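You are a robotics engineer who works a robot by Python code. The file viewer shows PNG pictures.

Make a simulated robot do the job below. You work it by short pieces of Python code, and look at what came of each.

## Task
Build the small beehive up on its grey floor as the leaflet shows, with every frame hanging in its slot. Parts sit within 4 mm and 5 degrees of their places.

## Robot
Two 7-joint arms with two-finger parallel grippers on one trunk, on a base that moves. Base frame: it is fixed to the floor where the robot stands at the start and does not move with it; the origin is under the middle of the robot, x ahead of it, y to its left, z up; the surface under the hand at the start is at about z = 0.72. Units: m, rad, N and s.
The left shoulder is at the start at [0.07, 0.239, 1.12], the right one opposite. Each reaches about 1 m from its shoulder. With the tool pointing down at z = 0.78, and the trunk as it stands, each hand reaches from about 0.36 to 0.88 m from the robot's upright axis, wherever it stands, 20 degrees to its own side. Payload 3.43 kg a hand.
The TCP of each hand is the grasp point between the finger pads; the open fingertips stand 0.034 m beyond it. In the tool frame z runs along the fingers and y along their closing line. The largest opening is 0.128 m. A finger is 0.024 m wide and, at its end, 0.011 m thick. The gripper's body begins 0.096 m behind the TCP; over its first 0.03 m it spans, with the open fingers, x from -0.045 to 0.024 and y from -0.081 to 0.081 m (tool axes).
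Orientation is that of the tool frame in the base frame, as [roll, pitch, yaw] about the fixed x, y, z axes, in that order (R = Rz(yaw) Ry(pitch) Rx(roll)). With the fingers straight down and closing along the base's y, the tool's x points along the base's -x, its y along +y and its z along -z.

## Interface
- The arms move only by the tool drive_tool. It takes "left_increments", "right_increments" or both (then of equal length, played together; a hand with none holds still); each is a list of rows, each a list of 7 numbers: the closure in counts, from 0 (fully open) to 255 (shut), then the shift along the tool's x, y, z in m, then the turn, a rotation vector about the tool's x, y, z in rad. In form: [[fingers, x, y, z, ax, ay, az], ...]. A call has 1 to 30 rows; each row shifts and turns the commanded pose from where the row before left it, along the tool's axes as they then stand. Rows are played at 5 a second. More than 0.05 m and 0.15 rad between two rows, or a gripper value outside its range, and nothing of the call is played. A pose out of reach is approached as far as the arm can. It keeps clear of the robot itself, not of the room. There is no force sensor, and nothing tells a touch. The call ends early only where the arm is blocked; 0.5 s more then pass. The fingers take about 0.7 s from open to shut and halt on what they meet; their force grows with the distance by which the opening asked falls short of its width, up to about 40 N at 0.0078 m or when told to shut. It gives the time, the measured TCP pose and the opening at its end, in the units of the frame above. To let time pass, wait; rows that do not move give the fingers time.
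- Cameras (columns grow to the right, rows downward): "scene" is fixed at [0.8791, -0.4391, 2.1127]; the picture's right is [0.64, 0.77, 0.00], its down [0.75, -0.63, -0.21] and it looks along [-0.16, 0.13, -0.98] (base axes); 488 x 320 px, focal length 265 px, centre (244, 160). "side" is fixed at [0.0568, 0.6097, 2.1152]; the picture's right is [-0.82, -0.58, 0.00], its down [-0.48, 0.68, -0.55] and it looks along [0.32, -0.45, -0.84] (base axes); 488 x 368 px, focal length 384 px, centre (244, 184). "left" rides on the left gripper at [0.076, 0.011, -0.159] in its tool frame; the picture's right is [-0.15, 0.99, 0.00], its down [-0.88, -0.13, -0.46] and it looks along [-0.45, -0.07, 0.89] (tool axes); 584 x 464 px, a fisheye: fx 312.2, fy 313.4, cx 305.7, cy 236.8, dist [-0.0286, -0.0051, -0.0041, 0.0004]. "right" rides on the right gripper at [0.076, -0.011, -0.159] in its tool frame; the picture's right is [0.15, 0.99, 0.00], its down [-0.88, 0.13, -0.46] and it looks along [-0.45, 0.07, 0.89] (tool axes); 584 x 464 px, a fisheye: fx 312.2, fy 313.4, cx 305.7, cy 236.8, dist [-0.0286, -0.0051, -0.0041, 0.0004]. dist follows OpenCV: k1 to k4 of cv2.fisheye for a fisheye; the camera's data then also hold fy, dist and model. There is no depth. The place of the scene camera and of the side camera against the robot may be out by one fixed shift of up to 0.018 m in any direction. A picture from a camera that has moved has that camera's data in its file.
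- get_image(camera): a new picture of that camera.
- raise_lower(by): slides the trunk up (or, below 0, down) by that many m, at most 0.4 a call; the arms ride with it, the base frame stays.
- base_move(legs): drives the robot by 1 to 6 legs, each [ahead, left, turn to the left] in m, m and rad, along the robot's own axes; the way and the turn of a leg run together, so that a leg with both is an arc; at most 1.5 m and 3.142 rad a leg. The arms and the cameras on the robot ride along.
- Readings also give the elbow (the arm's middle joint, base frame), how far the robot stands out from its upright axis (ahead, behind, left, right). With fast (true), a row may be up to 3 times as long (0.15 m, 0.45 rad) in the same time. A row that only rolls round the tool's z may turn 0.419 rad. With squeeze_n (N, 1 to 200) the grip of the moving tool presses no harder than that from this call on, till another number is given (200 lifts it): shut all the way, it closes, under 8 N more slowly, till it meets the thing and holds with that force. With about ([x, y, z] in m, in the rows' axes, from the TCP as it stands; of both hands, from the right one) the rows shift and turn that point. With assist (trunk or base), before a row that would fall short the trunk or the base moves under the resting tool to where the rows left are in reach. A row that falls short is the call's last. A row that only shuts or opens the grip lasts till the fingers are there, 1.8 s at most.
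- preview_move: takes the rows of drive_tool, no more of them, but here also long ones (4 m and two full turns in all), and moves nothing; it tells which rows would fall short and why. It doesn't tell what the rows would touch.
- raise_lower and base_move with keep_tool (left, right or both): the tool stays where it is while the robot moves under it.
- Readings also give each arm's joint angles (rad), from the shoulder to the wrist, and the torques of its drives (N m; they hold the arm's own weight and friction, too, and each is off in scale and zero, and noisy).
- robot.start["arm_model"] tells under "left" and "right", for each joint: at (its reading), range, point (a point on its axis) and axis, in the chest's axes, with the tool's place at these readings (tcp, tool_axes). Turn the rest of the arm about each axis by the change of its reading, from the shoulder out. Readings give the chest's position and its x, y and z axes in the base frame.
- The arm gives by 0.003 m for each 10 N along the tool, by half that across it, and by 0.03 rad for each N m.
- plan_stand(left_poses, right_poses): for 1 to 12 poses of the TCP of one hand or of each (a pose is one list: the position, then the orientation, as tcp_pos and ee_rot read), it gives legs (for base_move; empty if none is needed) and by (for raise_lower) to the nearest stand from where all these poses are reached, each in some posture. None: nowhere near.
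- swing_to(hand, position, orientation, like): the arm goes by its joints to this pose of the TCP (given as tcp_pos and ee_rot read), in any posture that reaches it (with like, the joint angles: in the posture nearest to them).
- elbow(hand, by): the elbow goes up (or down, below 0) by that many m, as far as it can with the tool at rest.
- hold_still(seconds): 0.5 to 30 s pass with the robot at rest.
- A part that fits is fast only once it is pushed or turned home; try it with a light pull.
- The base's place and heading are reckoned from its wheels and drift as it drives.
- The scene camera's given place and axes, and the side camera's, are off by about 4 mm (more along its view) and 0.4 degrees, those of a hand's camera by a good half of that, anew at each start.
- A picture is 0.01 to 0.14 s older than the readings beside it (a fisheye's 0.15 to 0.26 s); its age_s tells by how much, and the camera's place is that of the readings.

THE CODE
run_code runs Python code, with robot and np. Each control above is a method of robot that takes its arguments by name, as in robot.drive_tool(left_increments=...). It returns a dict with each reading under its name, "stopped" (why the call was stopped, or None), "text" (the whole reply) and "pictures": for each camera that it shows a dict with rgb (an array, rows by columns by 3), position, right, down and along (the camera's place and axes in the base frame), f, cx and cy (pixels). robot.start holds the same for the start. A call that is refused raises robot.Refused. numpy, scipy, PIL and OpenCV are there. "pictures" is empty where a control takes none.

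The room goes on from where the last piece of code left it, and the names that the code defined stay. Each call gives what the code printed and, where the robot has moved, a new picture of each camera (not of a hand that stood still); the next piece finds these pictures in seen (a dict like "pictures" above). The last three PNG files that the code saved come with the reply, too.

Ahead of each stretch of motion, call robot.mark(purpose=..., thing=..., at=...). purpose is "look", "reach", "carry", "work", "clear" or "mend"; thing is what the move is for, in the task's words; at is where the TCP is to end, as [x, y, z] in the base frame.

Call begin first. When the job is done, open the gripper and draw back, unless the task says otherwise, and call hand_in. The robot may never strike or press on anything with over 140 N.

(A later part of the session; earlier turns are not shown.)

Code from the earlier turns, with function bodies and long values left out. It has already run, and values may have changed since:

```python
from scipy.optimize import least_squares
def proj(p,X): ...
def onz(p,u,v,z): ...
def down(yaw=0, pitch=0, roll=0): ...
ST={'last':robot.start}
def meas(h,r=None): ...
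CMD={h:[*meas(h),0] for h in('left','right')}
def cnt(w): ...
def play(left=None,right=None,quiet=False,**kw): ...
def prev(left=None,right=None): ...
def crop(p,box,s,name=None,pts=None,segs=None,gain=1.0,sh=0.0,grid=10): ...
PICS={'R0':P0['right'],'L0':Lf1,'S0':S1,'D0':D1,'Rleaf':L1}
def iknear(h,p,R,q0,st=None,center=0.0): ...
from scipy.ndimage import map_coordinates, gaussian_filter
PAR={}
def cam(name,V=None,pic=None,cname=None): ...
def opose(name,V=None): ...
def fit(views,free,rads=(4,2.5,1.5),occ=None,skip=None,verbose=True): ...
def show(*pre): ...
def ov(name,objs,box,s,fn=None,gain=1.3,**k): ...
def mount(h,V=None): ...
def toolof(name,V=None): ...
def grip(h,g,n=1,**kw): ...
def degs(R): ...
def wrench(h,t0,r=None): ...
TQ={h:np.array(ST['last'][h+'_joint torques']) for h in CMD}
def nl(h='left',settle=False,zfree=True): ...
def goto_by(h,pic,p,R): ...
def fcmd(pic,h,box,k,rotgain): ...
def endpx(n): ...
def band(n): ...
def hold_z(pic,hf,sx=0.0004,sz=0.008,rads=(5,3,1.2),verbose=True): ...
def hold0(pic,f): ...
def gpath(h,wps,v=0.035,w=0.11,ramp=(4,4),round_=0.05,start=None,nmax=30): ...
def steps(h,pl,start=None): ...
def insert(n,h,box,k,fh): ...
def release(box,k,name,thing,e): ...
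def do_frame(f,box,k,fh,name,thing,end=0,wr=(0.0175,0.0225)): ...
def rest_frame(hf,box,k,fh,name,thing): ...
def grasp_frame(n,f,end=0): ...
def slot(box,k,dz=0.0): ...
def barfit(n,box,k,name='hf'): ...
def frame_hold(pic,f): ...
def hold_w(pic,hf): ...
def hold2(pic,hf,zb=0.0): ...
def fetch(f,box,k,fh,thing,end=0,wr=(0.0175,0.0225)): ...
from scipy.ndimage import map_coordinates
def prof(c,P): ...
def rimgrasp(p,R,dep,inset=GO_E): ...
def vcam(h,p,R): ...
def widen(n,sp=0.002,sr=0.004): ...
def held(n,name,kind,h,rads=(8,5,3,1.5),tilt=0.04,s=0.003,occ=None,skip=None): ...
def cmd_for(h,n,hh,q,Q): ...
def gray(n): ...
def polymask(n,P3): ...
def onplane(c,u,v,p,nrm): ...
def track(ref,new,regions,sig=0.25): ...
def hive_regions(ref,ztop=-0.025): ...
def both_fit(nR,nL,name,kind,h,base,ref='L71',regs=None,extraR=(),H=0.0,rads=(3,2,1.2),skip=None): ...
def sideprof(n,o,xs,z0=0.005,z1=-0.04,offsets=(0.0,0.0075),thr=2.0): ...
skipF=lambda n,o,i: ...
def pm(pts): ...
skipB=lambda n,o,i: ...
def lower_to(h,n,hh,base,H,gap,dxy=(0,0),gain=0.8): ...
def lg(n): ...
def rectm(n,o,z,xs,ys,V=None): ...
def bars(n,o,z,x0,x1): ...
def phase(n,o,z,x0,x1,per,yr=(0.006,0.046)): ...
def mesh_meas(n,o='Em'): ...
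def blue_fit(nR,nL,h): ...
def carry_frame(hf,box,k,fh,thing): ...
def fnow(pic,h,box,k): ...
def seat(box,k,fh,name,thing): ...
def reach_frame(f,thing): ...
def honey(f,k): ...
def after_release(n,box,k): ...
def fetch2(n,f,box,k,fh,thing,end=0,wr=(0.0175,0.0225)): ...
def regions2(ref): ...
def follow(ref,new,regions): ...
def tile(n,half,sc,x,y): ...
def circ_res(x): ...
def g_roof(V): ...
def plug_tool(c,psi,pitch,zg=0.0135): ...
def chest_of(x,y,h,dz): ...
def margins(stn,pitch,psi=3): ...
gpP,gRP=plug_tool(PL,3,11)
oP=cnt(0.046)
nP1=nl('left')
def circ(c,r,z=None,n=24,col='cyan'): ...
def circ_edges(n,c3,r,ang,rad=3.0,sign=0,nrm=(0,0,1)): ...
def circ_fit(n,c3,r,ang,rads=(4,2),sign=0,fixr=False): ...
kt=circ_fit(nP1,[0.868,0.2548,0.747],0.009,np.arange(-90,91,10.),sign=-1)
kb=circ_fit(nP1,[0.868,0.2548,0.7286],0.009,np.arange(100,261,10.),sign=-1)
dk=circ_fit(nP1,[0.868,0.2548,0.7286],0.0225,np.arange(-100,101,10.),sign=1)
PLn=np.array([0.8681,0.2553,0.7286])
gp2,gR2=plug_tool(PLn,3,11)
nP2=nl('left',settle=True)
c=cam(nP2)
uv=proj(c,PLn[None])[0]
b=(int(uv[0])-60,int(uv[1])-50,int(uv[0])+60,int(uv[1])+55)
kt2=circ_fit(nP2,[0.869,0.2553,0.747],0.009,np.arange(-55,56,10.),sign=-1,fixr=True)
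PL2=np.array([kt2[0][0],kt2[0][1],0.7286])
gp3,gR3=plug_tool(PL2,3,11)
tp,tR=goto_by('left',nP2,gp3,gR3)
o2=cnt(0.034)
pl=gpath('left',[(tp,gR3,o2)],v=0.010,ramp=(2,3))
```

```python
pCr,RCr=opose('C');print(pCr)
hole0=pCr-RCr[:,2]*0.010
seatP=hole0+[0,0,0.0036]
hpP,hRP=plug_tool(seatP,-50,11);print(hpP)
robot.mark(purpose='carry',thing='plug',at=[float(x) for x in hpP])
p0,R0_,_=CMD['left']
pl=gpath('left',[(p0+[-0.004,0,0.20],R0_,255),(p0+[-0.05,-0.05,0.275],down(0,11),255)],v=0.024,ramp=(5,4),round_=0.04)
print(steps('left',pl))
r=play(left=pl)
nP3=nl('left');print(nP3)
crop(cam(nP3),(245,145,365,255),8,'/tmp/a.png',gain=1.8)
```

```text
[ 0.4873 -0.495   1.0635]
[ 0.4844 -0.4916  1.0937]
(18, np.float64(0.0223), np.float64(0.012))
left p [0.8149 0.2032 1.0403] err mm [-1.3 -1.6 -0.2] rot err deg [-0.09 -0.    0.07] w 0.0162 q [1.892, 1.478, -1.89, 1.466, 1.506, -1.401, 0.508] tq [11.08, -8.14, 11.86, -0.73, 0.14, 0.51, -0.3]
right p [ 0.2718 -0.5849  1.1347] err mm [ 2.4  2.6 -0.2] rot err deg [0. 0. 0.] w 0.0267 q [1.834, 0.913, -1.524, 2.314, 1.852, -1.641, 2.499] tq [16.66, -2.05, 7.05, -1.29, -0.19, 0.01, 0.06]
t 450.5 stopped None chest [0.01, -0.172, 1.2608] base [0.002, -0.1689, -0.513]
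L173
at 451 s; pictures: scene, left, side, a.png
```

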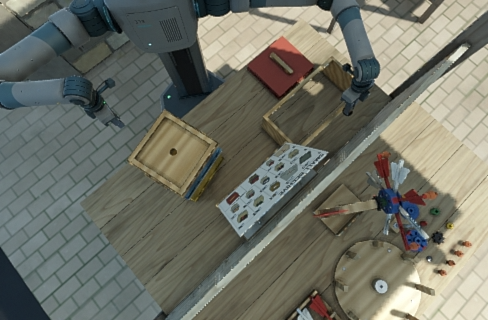

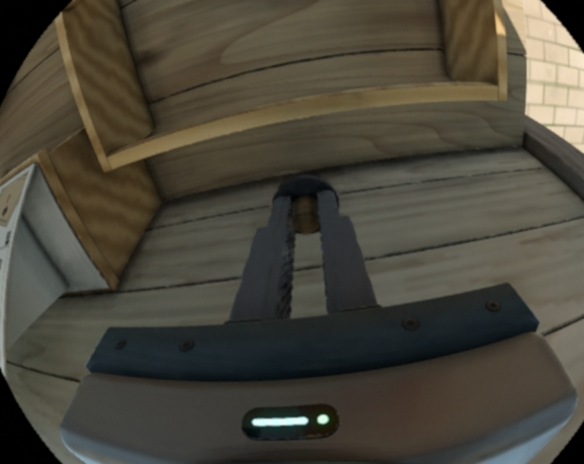

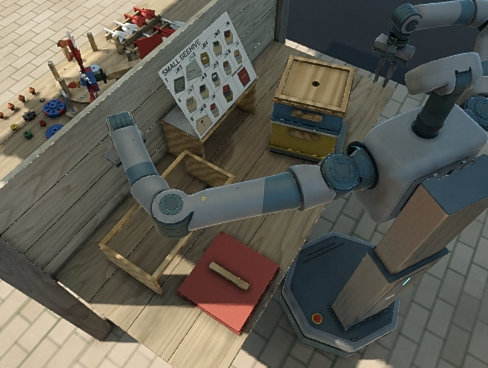

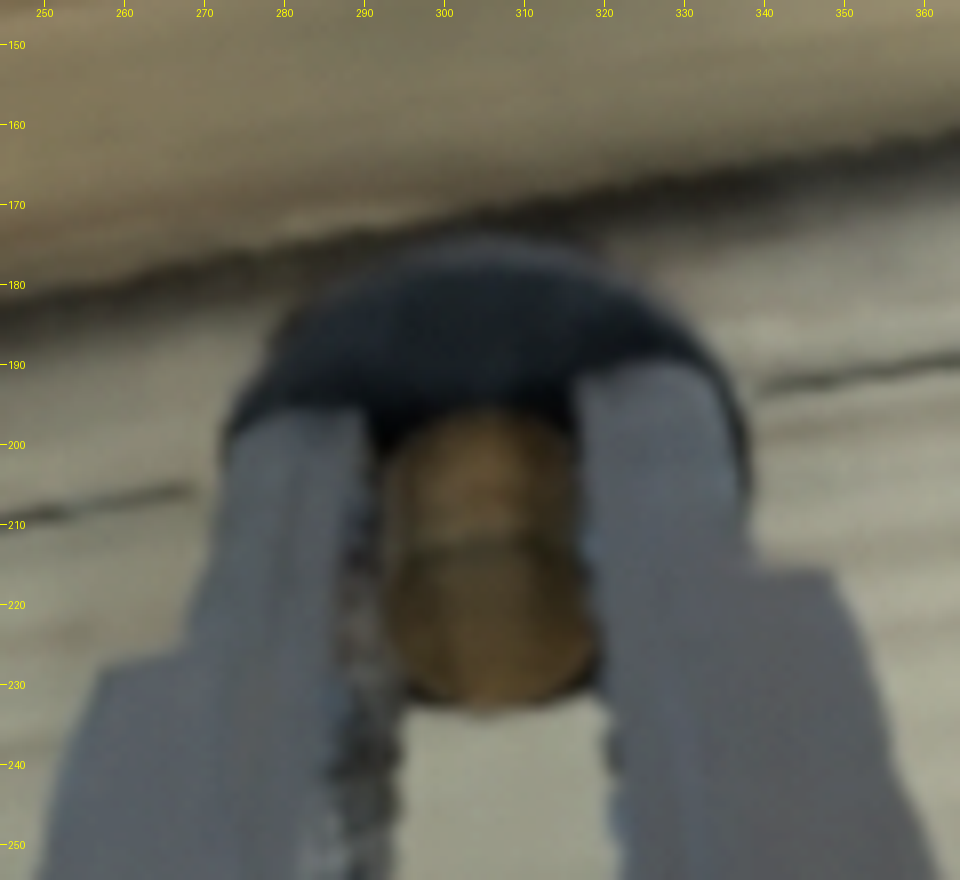

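```python
wps=[(np.array([0.61,-0.06,1.145]),down(-22,11),255),(np.array([0.50,-0.43,1.17]),hRP,255),(hpP+[0,0,0.05],hRP,255)]
pl=gpath('left',wps,v=0.034,ramp=(5,5),round_=0.06)
print(steps('left',pl))
q=ST['last']['left_joint angles']
for p,R,g in pl[::4]+[(hpP,hRP,0)]:
    q,e=iknear('left',p,R,q);print(p.round(3),np.round(q,2),np.round(e,4))
print(robot.start['arm_model']['left']['range'])
rr=prev(left=pl)
if 'every row is in reach' in rr['text']:
    r=play(left=pl)
    nP4=nl('left',settle=True);nR4=nl('right');print(nP4,nR4)
    TQ['left']=np.array(ST['last']['left_joint torques'])
    ov(nP4,['C'],(60,0,584,330),2,'/tmp/a.png',gain=1.0)
    ov(nR4,['C'],(200,60,584,420),2.6,'/tmp/b.png',gain=1.0)
```

```text
(29, np.float64(0.0336), np.float64(0.042))
[0.816 0.204 1.041] [ 1.88  1.46 -1.9   1.45  1.51 -1.39  0.51] 0.0
[0.767 0.141 1.065] [ 1.93  1.49 -1.87  1.71  1.49 -1.48  0.64] 0.0
[0.688 0.04  1.105] [ 1.99  1.44 -1.82  2.03  1.55 -1.58  0.85] 0.0
[ 0.612 -0.063  1.143] [ 2.04  1.27 -1.76  2.23  1.67 -1.6   1.08] 0.0
[ 0.571 -0.19   1.154] [ 2.01  0.95 -1.74  2.22  1.71 -1.51  1.21] 0.0
[ 0.533 -0.319  1.162] [ 1.98  0.63 -1.7   2.08  1.73 -1.44  1.22] 0.0
[ 0.496 -0.445  1.162] [ 1.94  0.33 -1.68  1.84  1.74 -1.41  1.15] 0.0
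[ 0.484 -0.492  1.144] [ 1.9   0.22 -1.69  1.74  1.71 -1.39  1.15] 0.0
[ 0.484 -0.492  1.094] [ 1.84  0.22 -1.74  1.77  1.63 -1.34  1.19] 0.0
[[-1.15192, 2.96706], [-0.40143, 2.56563], [-2.56563, 2.56563], [0.03491, 2.51327], [-2.86234, 2.86234], [-2.00713, 2.00713], [-3.00197, 3.00197]]
every row is in reach
left p [ 0.4854 -0.4927  1.1442] err mm [ 1.  -1.1  0.5] rot err deg [-0.22  0.08  0.42] w 0.0162 q [1.955, 0.227, -1.737, 1.761, 1.745, -1.347, 1.159] tq [23.25, 2.06, 10.53, -2.67, 0.0, 0.45, -0.36]
right p [ 0.2703 -0.5876  1.1344] err mm [ 0.9 -0.1 -0.5] rot err deg [ 0.11 -0.12 -0.  ] w 0.0267 q [1.834, 0.913, -1.517, 2.318, 1.855, -1.642, 2.503] tq [16.46, -1.87, 6.97, -1.36, -0.23, -0.03, 0.03]
t 457.3 stopped None chest [0.01, -0.1744, 1.2592] base [0.002, -0.1689, -0.513]
L174 R175
at 458 s; pictures: scene, left, side, a.png, b.png
```

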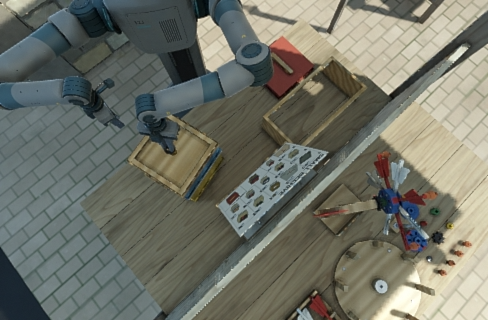

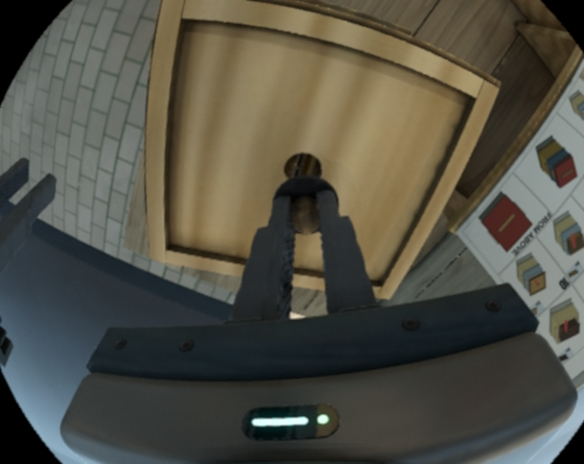

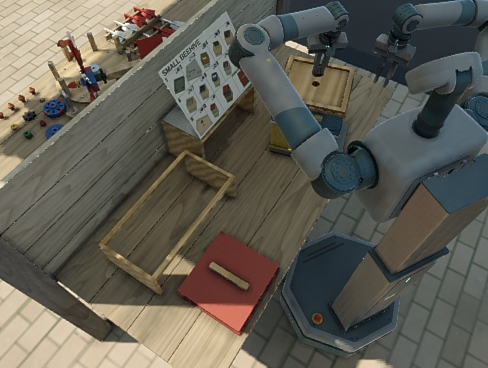

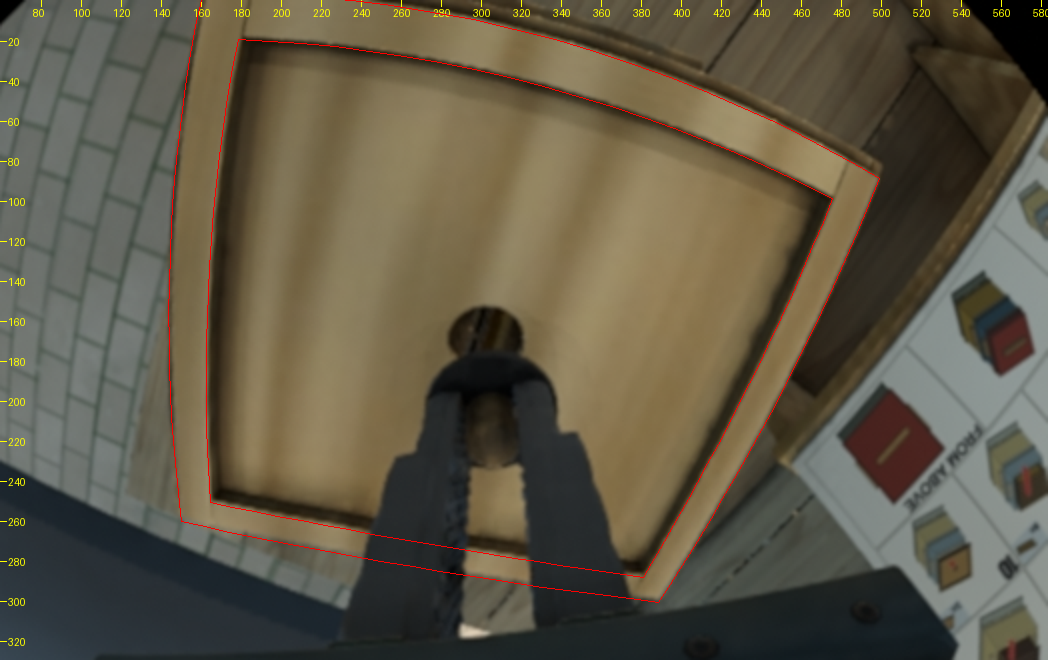

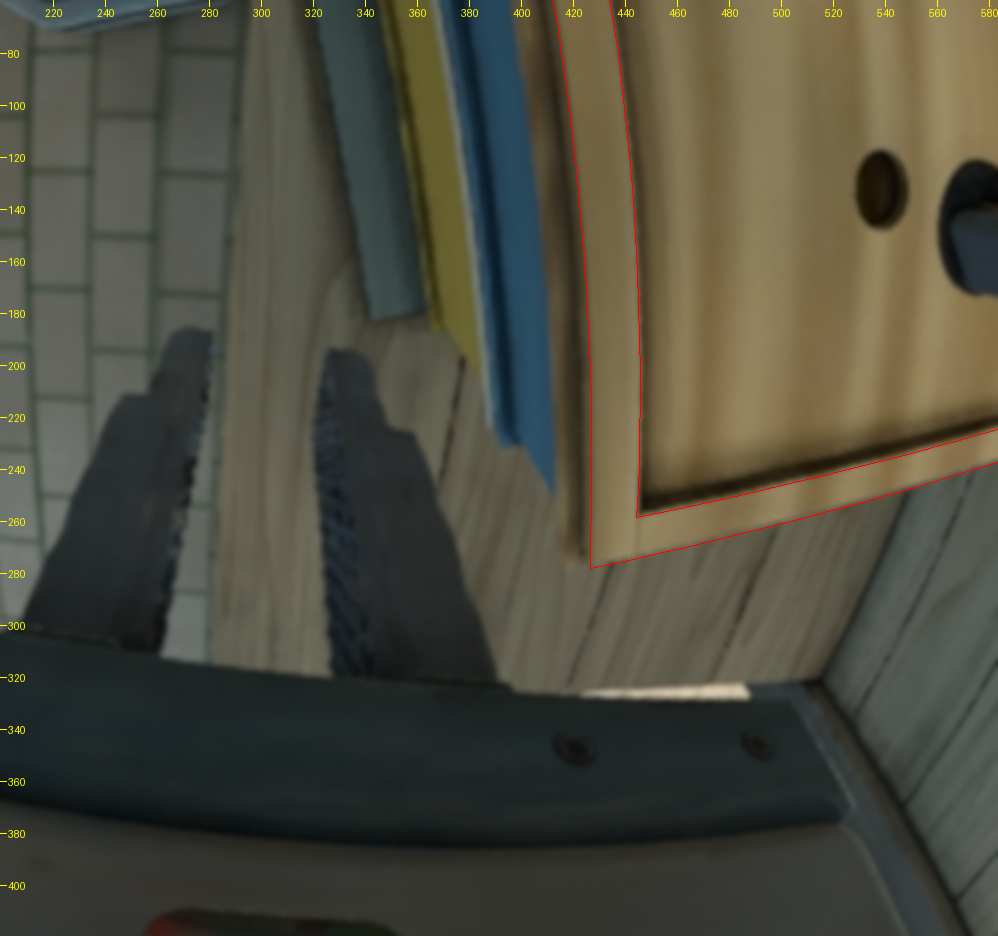

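```python
widen(nP4);widen(nR4)
M=fit({nP4:['C'],nR4:['C']},['pic.'],rads=(3,2,1.2));show(f'pic.{nP4}.',f'pic.{nR4}.')
hL=circ_fit(nP4,hole0,0.014,np.arange(130-115,130+116,8.),sign=1,rads=(3,2,1.5));print('hole L',hL[:3])
hR=circ_fit(nR4,hole0,0.014,np.arange(0,360,10.),sign=1,rads=(3,2,1.5));print('hole R',hR[:3])
print('hole0',hole0)
p,R=toolof(nP4);print('tool',p,degs(hRP.T@R))
hP=gR3.T@(PL2-gp3);print(hP)
dc=p+R@hP;nr=R@gR3.T@[0,0,1];print(dc,nr)
sg=circ(dc,0.0225)+circ(dc-[0,0,0.0036],0.0225,col='blue')+circ(dc,0.009,col='red')+circ(dc+[0,0,0.018],0.009,col='red')+circ(hole0,0.014,col='lime')
crop(cam(nP4),(255,140,355,245),9,'/tmp/a.png',gain=1.8,segs=sg)
crop(cam(nR4),(504,105,584,185),11,'/tmp/b.png',gain=1.8,segs=sg)
crop(cam(nR4),(504,105,584,185),11,'/tmp/c.png',gain=2.5)
```

```text
{'L174/C': (442, 0.1), 'R175/C': (315, 0.1)}
pic.L174.0=-0.9(0.7) pic.L174.1=-1.3(0.4) pic.L174.2=1.4(0.3) pic.L174.3=0.03(0.08) pic.L174.4=-0.06(0.14) pic.L174.5=0.09(0.05)
pic.R175.0=-0.3(0.5) pic.R175.1=-1.0(0.9) pic.R175.2=0.1(0.6) pic.R175.3=-0.05(0.16) pic.R175.4=-0.04(0.14) pic.R175.5=-0.00(0.08)
hole L (array([ 0.4871, -0.4949,  1.0535]), np.float64(0.015412667153894674), 0.11922114255048105)
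hole R (array([ 0.4877, -0.4948,  1.0535]), np.float64(0.015273480770678777), 0.11066243581610377)
hole0 [ 0.4873 -0.495   1.0535]
tool [ 0.4846 -0.4909  1.1454] [-0.02 -0.02 -0.57]
[0.0026 0.     0.0368]
[ 0.4875 -0.4943  1.1088] [0.0009 0.0014 1.    ]
at 458 s; pictures: a.png, b.png, c.png
```

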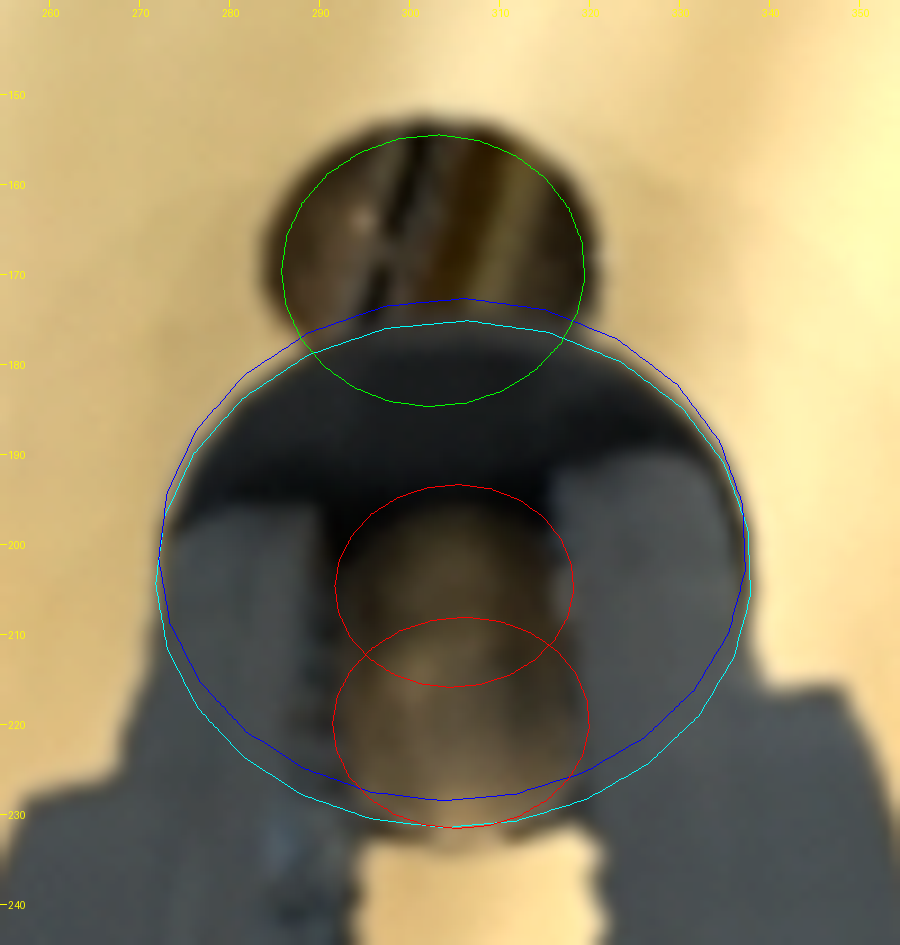

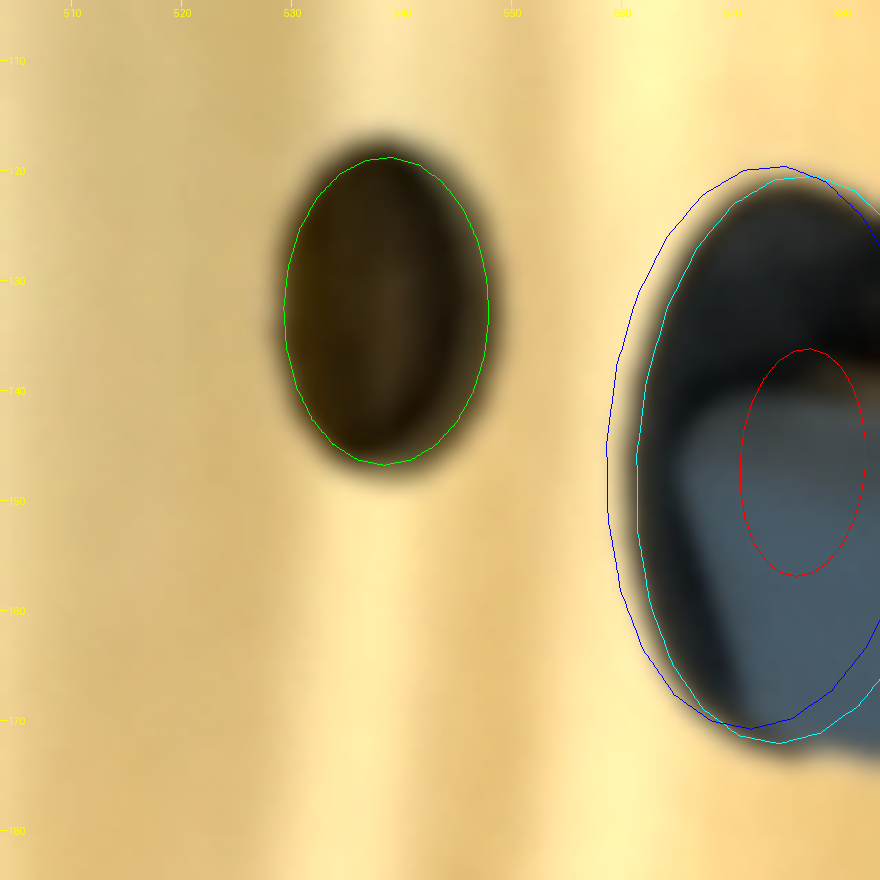

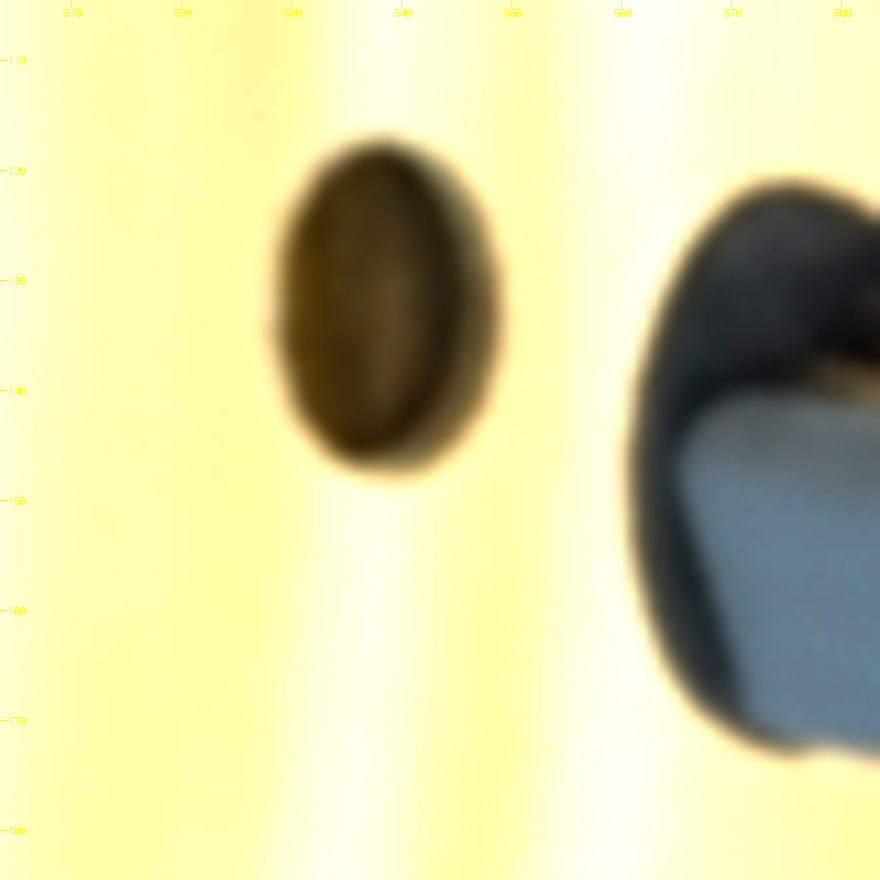

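```python
def plug_fit(nL,nR,dc,nr=(0,0,1),r0=0.0222,th=0.0036,angL=None,angR=None):
    nr=np.array(nr,float);e1=np.array([1,0,0.])-nr*nr[0];e1/=np.linalg.norm(e1);e2=np.cross(nr,e1)
    x=np.r_[dc,r0]
    for rad in (3,2,1.2):
        obs=[]
        for n,ang,low in ((nL,np.r_[133-70:133-35:7.],1),(nL,np.r_[133+35:133+71:7.],1),(nL,np.r_[-47-14:-47+15:7.],0),(nL,np.r_[-47+80:-47+95:7.],0),(nR,np.r_[115:255:8.],1),(nR,np.r_[75:100:8.],0)):
            if n is None: continue
            U=circ_edges(n,x[:3]-low*th*nr,x[3],ang,rad,1,nr);obs+=[(n,u,low) for u in U]
        def f(y):
            r=[]
            for n,u,low in obs:
                c=y[:3]-low*th*nr;X=onplane(cam(n),u[0],u[1],c,nr);r.append((np.linalg.norm(X-c)-y[3])*1e3/0.3)
            return np.r_[r,(y[2]-dc[2])/0.003,(y[3]-r0)/0.001]
        s=least_squares(f,x,loss='soft_l1',x_scale=1e-3);x=s.x
    print('plug',x.round(4),'res',np.round(np.median(np.abs(s.fun))*0.3,2),'sd mm',np.round(np.sqrt(np.diag(np.linalg.inv(s.jac.T@s.jac)))*1e3,2))
    return x,obs
xP,obsP=plug_fit(nP4,nR4,dc+[0,0,0.0015])
dc2=xP[:3]
sg=circ(dc2,xP[3])+circ(dc2-[0,0,0.0036],xP[3],col='blue')+circ(dc2,0.009,col='red')+circ(dc2+[0,0,0.018],0.009,col='red')+circ(hole0,0.0153,col='lime')
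crop(cam(nP4),(255,140,355,245),9,'/tmp/a.png',gain=1.8,segs=sg,pts=[u for n,u,l in obsP if n==nP4])
crop(cam(nR4),(504,105,584,185),11,'/tmp/b.png',gain=1.5,segs=sg,pts=[u for n,u,l in obsP if n==nR4])
p,R=toolof(nP4);hP=R.T@(dc2-p);print(hP)
```

```text
plug [ 0.4879 -0.4947  1.1112  0.0225] res 0.13 sd mm [0.14 0.09 0.18 0.07]
[0.0016 0.0001 0.0346]
at 458 s; pictures: a.png, b.png
```

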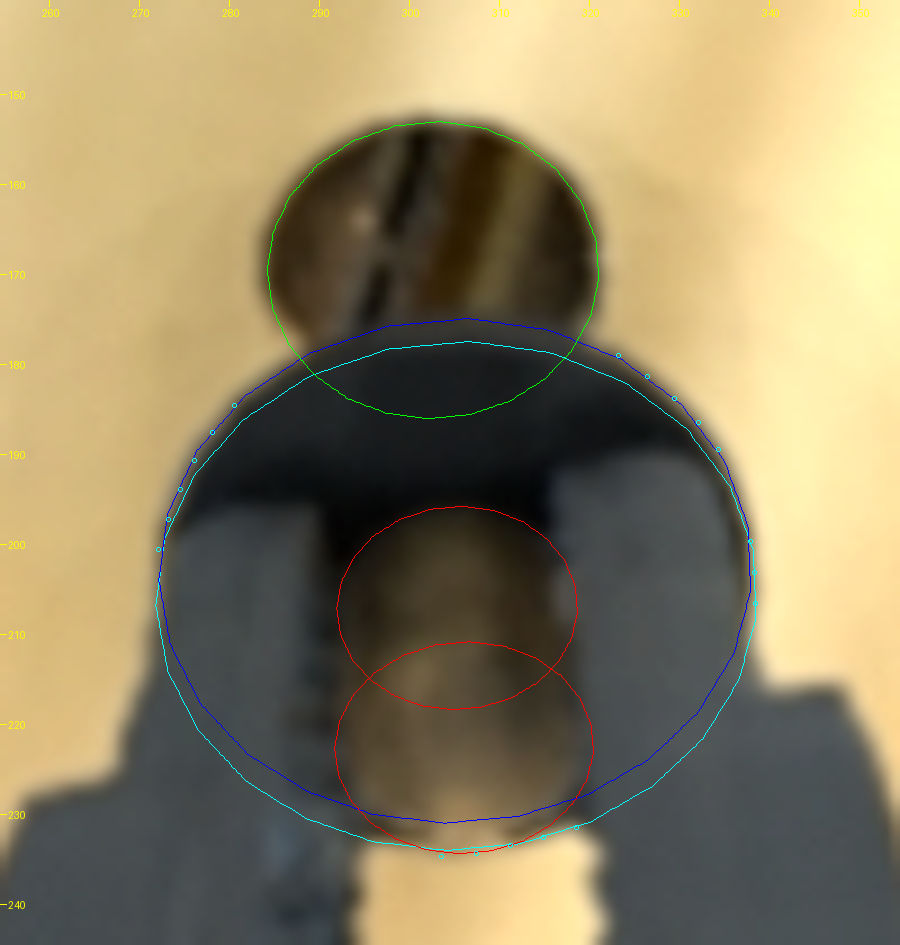

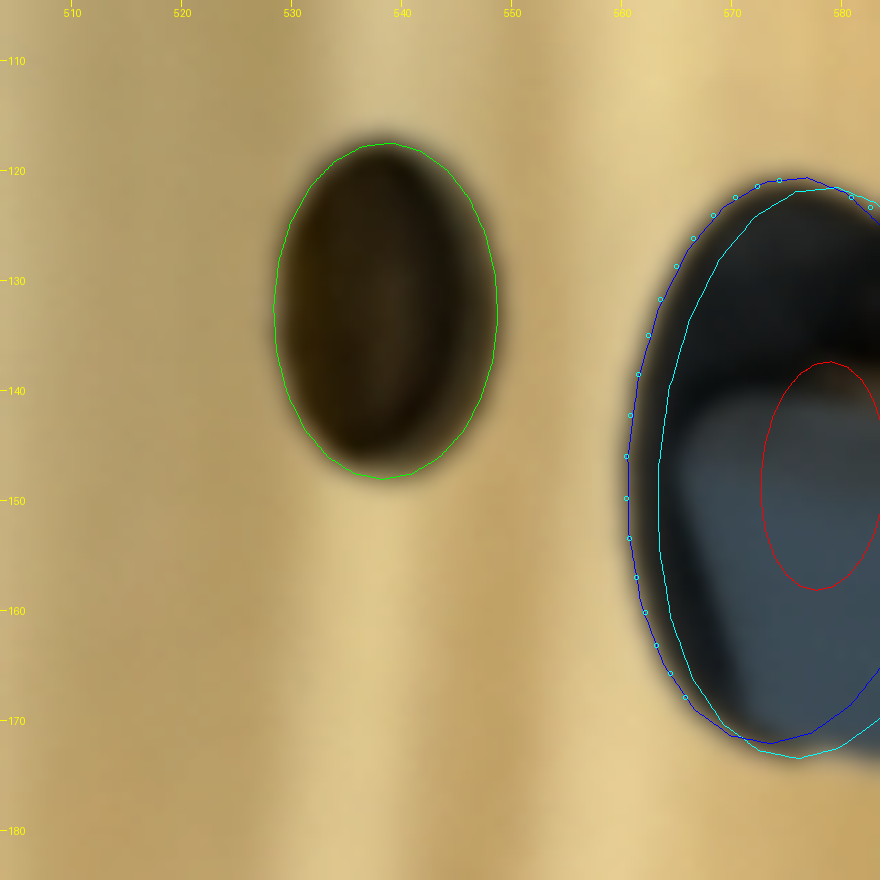

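```python
holeC=np.array([0.4874,-0.4949,1.0535])
p0,R0_,_=CMD['left']
d=holeC+[0,0,0.0036+0.011]-dc2;print(d)
pl=gpath('left',[(p0+d,R0_,255)],v=0.014,ramp=(2,3));print(steps('left',pl))
r=play(left=pl)
nP5=nl('left',settle=True);nR5=nl('right');print(nP5,nR5)
TQ['left']=np.array(ST['last']['left_joint torques'])
widen(nP5);widen(nR5)
M=fit({nP5:['C'],nR5:['C']},['pic.'],rads=(3,2,1.2));show(f'pic.{nP5}.',f'pic.{nR5}.')
p,R=toolof(nP5);dc3=p+R@hP;print('from hand',dc3,(dc3-holeC)*1e3)
xP3,obsP=plug_fit(nP5,nR5,dc3);print((xP3[:3]-holeC)*1e3)
sg=circ(xP3[:3],xP3[3])+circ(xP3[:3]-[0,0,0.0036],xP3[3],col='blue')+circ(holeC,0.0153,col='lime')
crop(cam(nR5),(504,95,584,175),11,'/tmp/b.png',gain=1.5,segs=sg)
```

```text
[-0.0005 -0.0002 -0.0431]
(6, np.float64(0.0123), np.float64(0.0))
left p [ 0.483  -0.4943  1.1012] err mm [-1.  -2.5  0.6] rot err deg [-0.22  0.08  0.42] w 0.0162 q [1.894, 0.22, -1.773, 1.787, 1.669, -1.306, 1.199] tq [23.94, 0.91, 11.46, -2.26, 0.1, 0.36, -0.33]
right p [ 0.2702 -0.5876  1.1344] err mm [ 0.8 -0.1 -0.5] rot err deg [-0.   -0.11 -0.  ] w 0.0267 q [1.834, 0.913, -1.517, 2.318, 1.855, -1.642, 2.503] tq [16.77, -2.25, 6.75, -1.58, -0.21, -0.07, 0.08]
t 459.5 stopped None chest [0.01, -0.1744, 1.2592] base [0.002, -0.1689, -0.513]
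L176 R177
{'L176/C': (421, 0.12), 'R177/C': (315, 0.08)}
pic.L176.0=-0.3(0.5) pic.L176.1=-0.1(0.3) pic.L176.2=0.7(0.3) pic.L176.3=0.08(0.07) pic.L176.4=0.00(0.12) pic.L176.5=0.12(0.05)
pic.R177.0=-0.2(0.5) pic.R177.1=-1.1(0.9) pic.R177.2=0.1(0.6) pic.R177.3=-0.05(0.16) pic.R177.4=-0.04(0.14) pic.R177.5=-0.01(0.08)
from hand [ 0.4862 -0.4968  1.067 ] [-1.2473 -1.8857 13.4593]
plug [ 0.4864 -0.4988  1.0633  0.024 ] res 0.51 sd mm [0.34 0.18 0.43 0.11]
[-1.0328 -3.9043  9.7658]
at 460 s; pictures: scene, left, side, b.png
```

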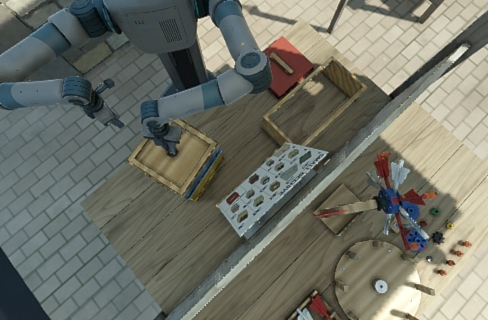

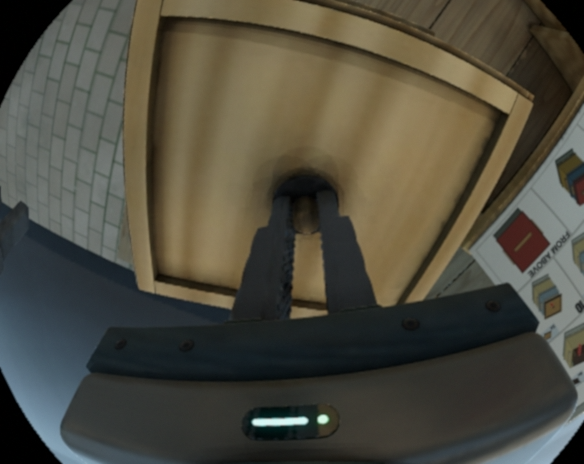

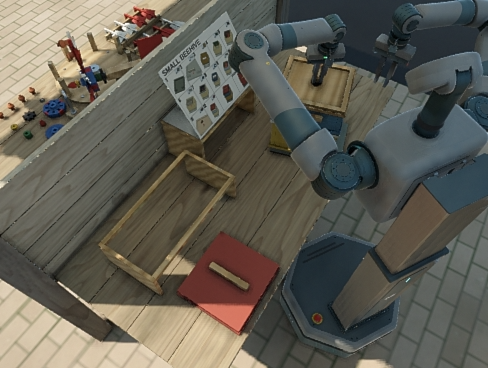

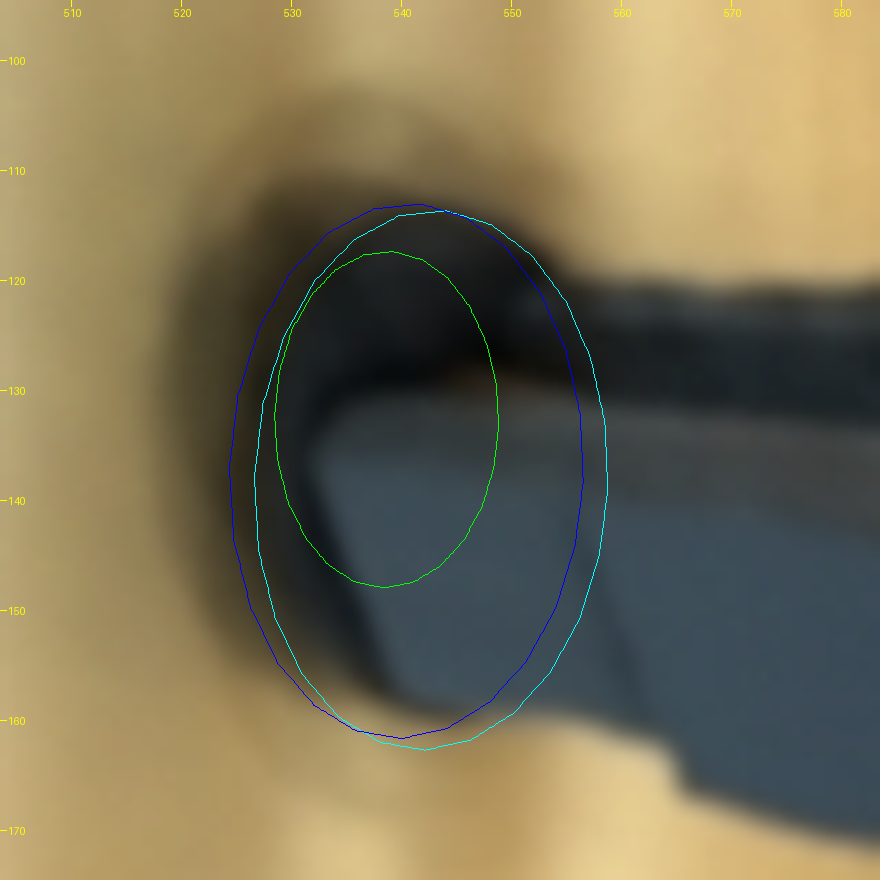

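```python
def plug_now():
    n=nl('left',settle=True);widen(n);fit({n:['C']},['pic.'],rads=(3,2,1.2),verbose=False)
    p,R=toolof(n);dc=p+R@hP;print(n,'disc top minus hole mm',((dc-holeC)*1e3).round(1),'err',((meas('left')[0]-CMD['left'][0])*1e3).round(1),'wrench',wrench('left',TQ['left']));return n,dc
p0,R0_,_=CMD['left']
d=np.r_[(holeC-dc3)[:2],-0.001]
r=play(left=[(p0+d*0.6,R0_,255),(p0+d,R0_,255)],quiet=True)
nP6,dc4=plug_now()
```

```text
L178 disc top minus hole mm [ 0.   0.2 12.5] err [-0.2 -3.4 -1.2] wrench [-0.03  0.32  0.34 -0.06 -0.04  0.03]
at 461 s; pictures: scene, side
```

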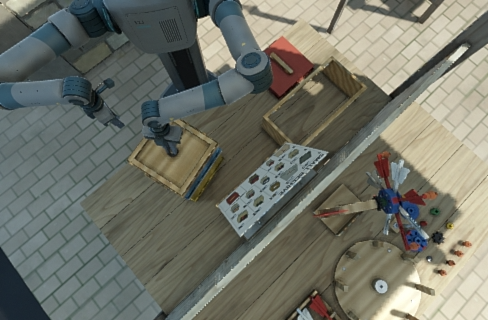

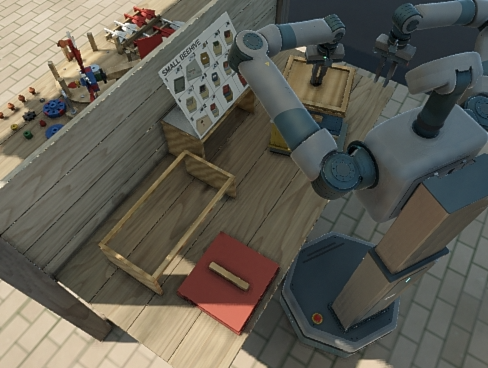

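```python
p0,R0_,_=CMD['left']
r=play(left=[(p0+[0,0,-z],R0_,255) for z in (0.0015,0.004,0.0062,0.0075)],quiet=True)
nP7,dc5=plug_now()
nR7=nl('right')
crop(cam(nR7),(494,85,584,175),10,'/tmp/b.png',gain=2.0)
crop(cam(nP7),(255,150,355,250),9,'/tmp/a.png',gain=2.0)
```

```text
L179 disc top minus hole mm [0.3 1.6 4.8] err [-0.1 -1.8  0.1] wrench [ 1.82 -3.88  1.83  0.57  0.45  0.  ]
at 463 s; pictures: scene, left, side, b.png, a.png
```

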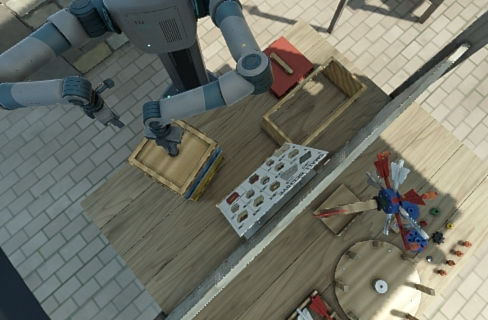

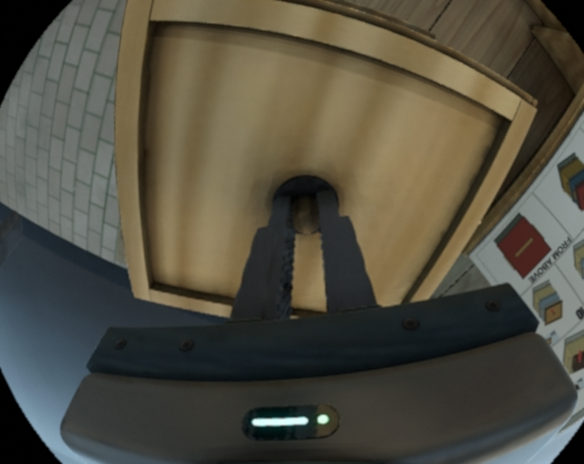

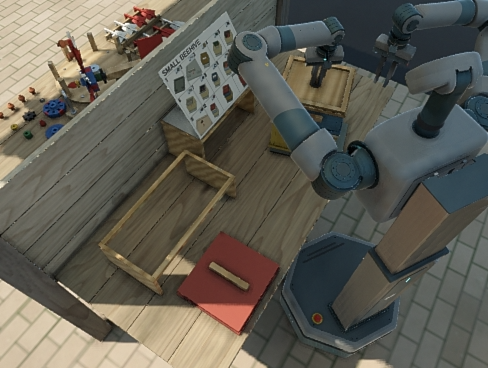

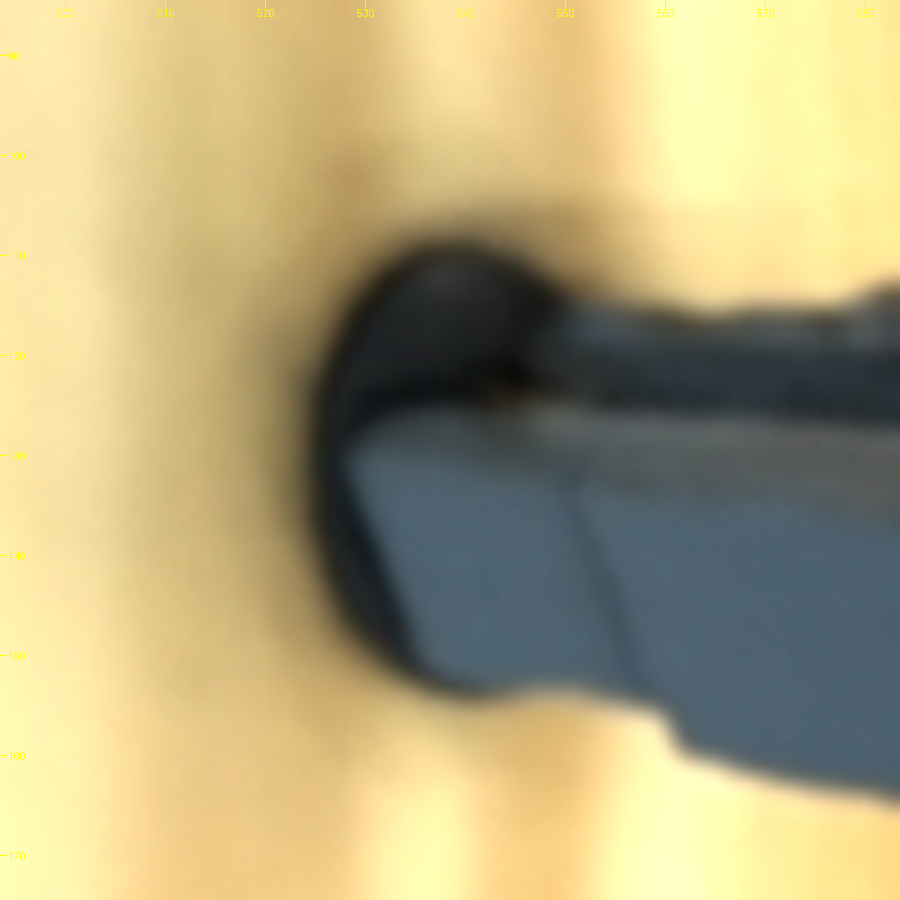

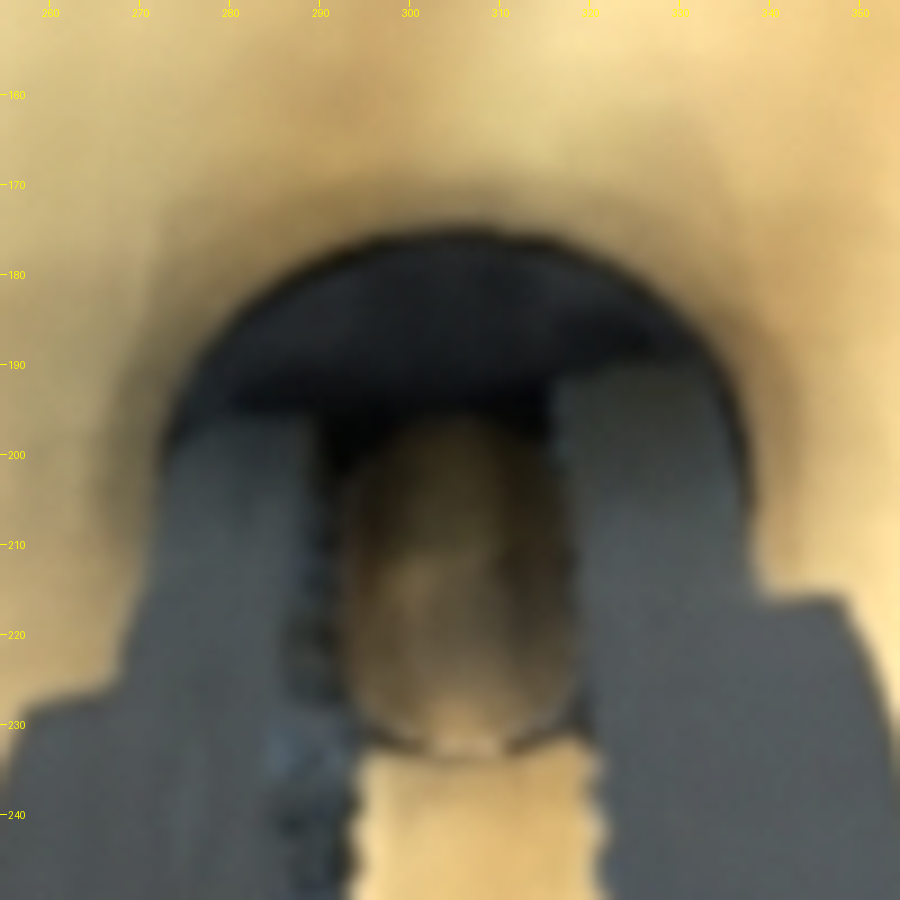

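```python
p0,R0_,_=CMD['left']
r=play(left=[(p0+[-0.0002,-0.0008,-0.0012],R0_,255),(p0+[-0.0003,-0.0014,-0.0028],R0_,255)],quiet=True)
nP8,dc6=plug_now()
```

```text
L181 disc top minus hole mm [0.4 1.4 4.6] err [ 0.2 -0.9  2.6] wrench [ 1.26  3.69  7.08 -0.54  0.29 -0.06]
at 464 s; pictures: scene, side
```

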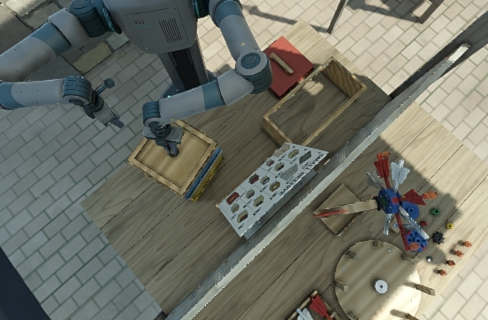

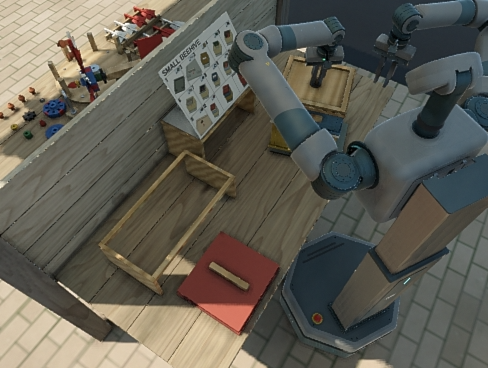

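```python
crop(cam('L169'),(385,185,505,295),9,'/tmp/a.png',gain=1.4,sh=1.0)
crop(cam(nP4),(455,110,584,345),4.5,'/tmp/b.png',gain=1.5,sh=1.0)
import glob,os
print([ (os.path.basename(f)) for f in sorted(glob.glob('/tmp/*.png'),key=os.path.getmtime)][:80])
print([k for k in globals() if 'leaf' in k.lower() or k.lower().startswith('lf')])
```

```text
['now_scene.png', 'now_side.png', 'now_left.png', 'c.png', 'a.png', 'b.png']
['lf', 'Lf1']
at 464 s; pictures: a.png, b.png
```

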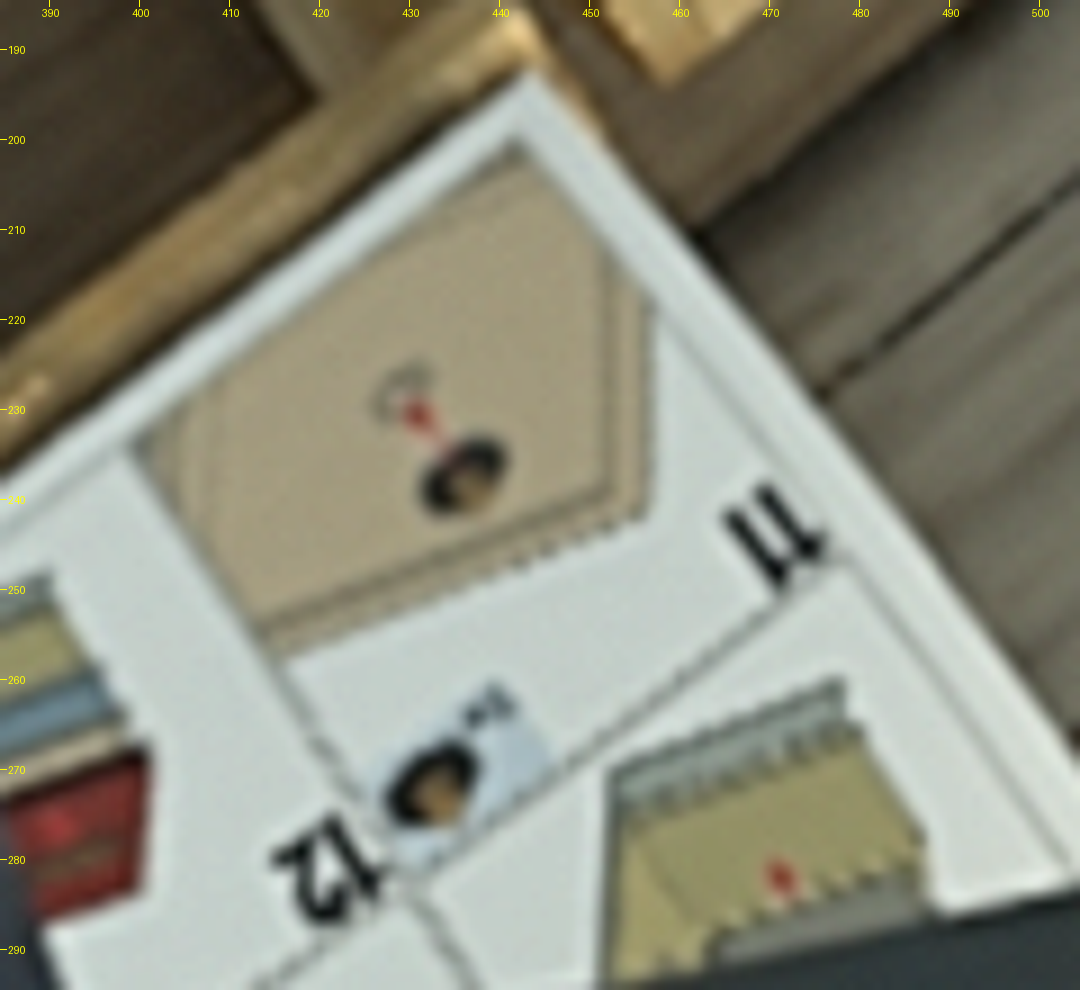

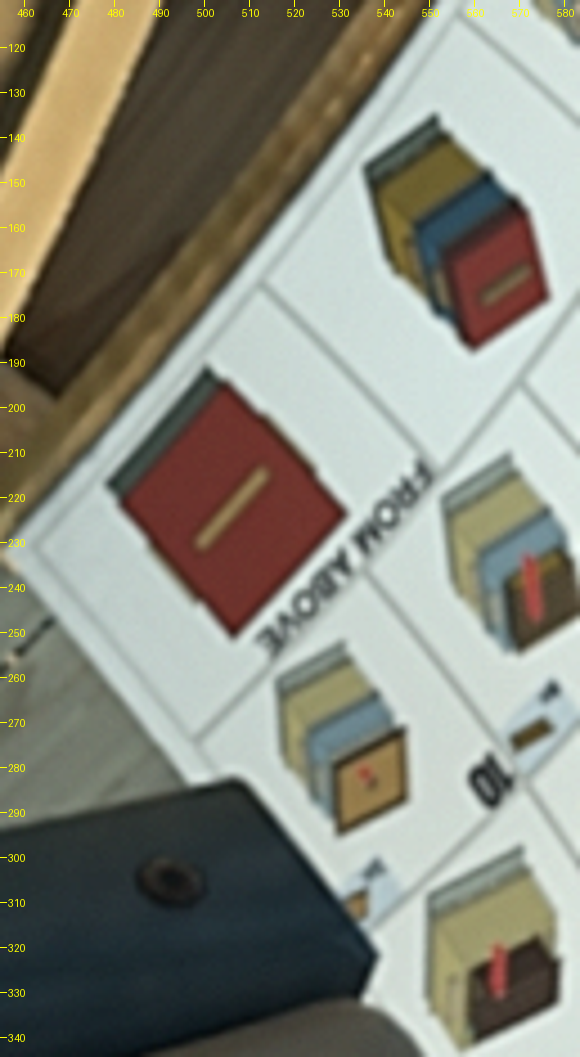

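```python
pR0,RR0=opose('R0');print(pR0,np.degrees(PAR['R0.c']),PAR['kH'],PAR['kW'],PAR['kL'],PAR['rL'],PAR['rW'])
gR_=down(2.8,0);gp_=pR0+[0,0,0.0358]
oR=cnt(0.05)
p0,R0_,_=CMD['left']
robot.mark(purpose='clear',thing='plug',at=[float(x) for x in p0+[0,0,0.06]])
r=play(left=[(p0+[0,0.0006,0.0015],R0_,cnt(0.034)),(p0+[0,0.0006,0.003],R0_,cnt(0.034)),(p0+[0,0.0006,0.004],R0_,cnt(0.034)),(p0+[0,0.0006,0.012],R0_,cnt(0.034)),(p0+[0,0.0006,0.028],R0_,oR),(p0+[0,0.002,0.048],R0_,oR)],quiet=True,squeeze_n=200)
print(r['left_grip_width'])
nP9=nl('left')
robot.mark(purpose='reach',thing='roof',at=[float(x) for x in gp_])
wps=[(np.array([0.475,-0.40,1.16]),down(-44,9),oR),(np.array([0.42,-0.05,1.10]),down(-18,3),oR),(gp_+[0.003,-0.02,0.19],gR_,oR),(gp_+[0,0,0.11],gR_,oR)]
pl=gpath('left',wps,v=0.04,ramp=(4,5),round_=0.07);print(steps('left',pl))
rr=prev(left=pl)
if 'every row is in reach' in rr['text']:
    r=play(left=pl)
    nF1=nl('left',settle=True);nR8=nl('right');print(nF1,nR8)
    ov(nF1,['R0'],(40,0,584,340),2,'/tmp/a.png',gain=1.2)
    crop(cam(nR8),(494,85,584,175),10,'/tmp/b.png',gain=1.5)
    crop(cam(nP9),(255,120,355,220),9,'/tmp/c.png',gain=1.5)
```

```text
[0.3682 0.2565 0.7657] 92.80086870279739 0.023775512769046516 0.021353181357747393 0.16020282219302107 0.27684305195218933 0.25989990418550935
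0.0502
(26, np.float64(0.0393), np.float64(0.051))
left hand would fall short: row 11, 12, 13, 14, 15, 16, 17, 18, 19, 20, 21, 22, 24 (row 11: joint 4 at its end (1 is at the shoulder); short by 0.041 m and 0.052 rad; another posture of the arm reaches the last pose; with assist the robot looks for a place from which the rows are in reach)
at 465 s; pictures: scene, left, side
```

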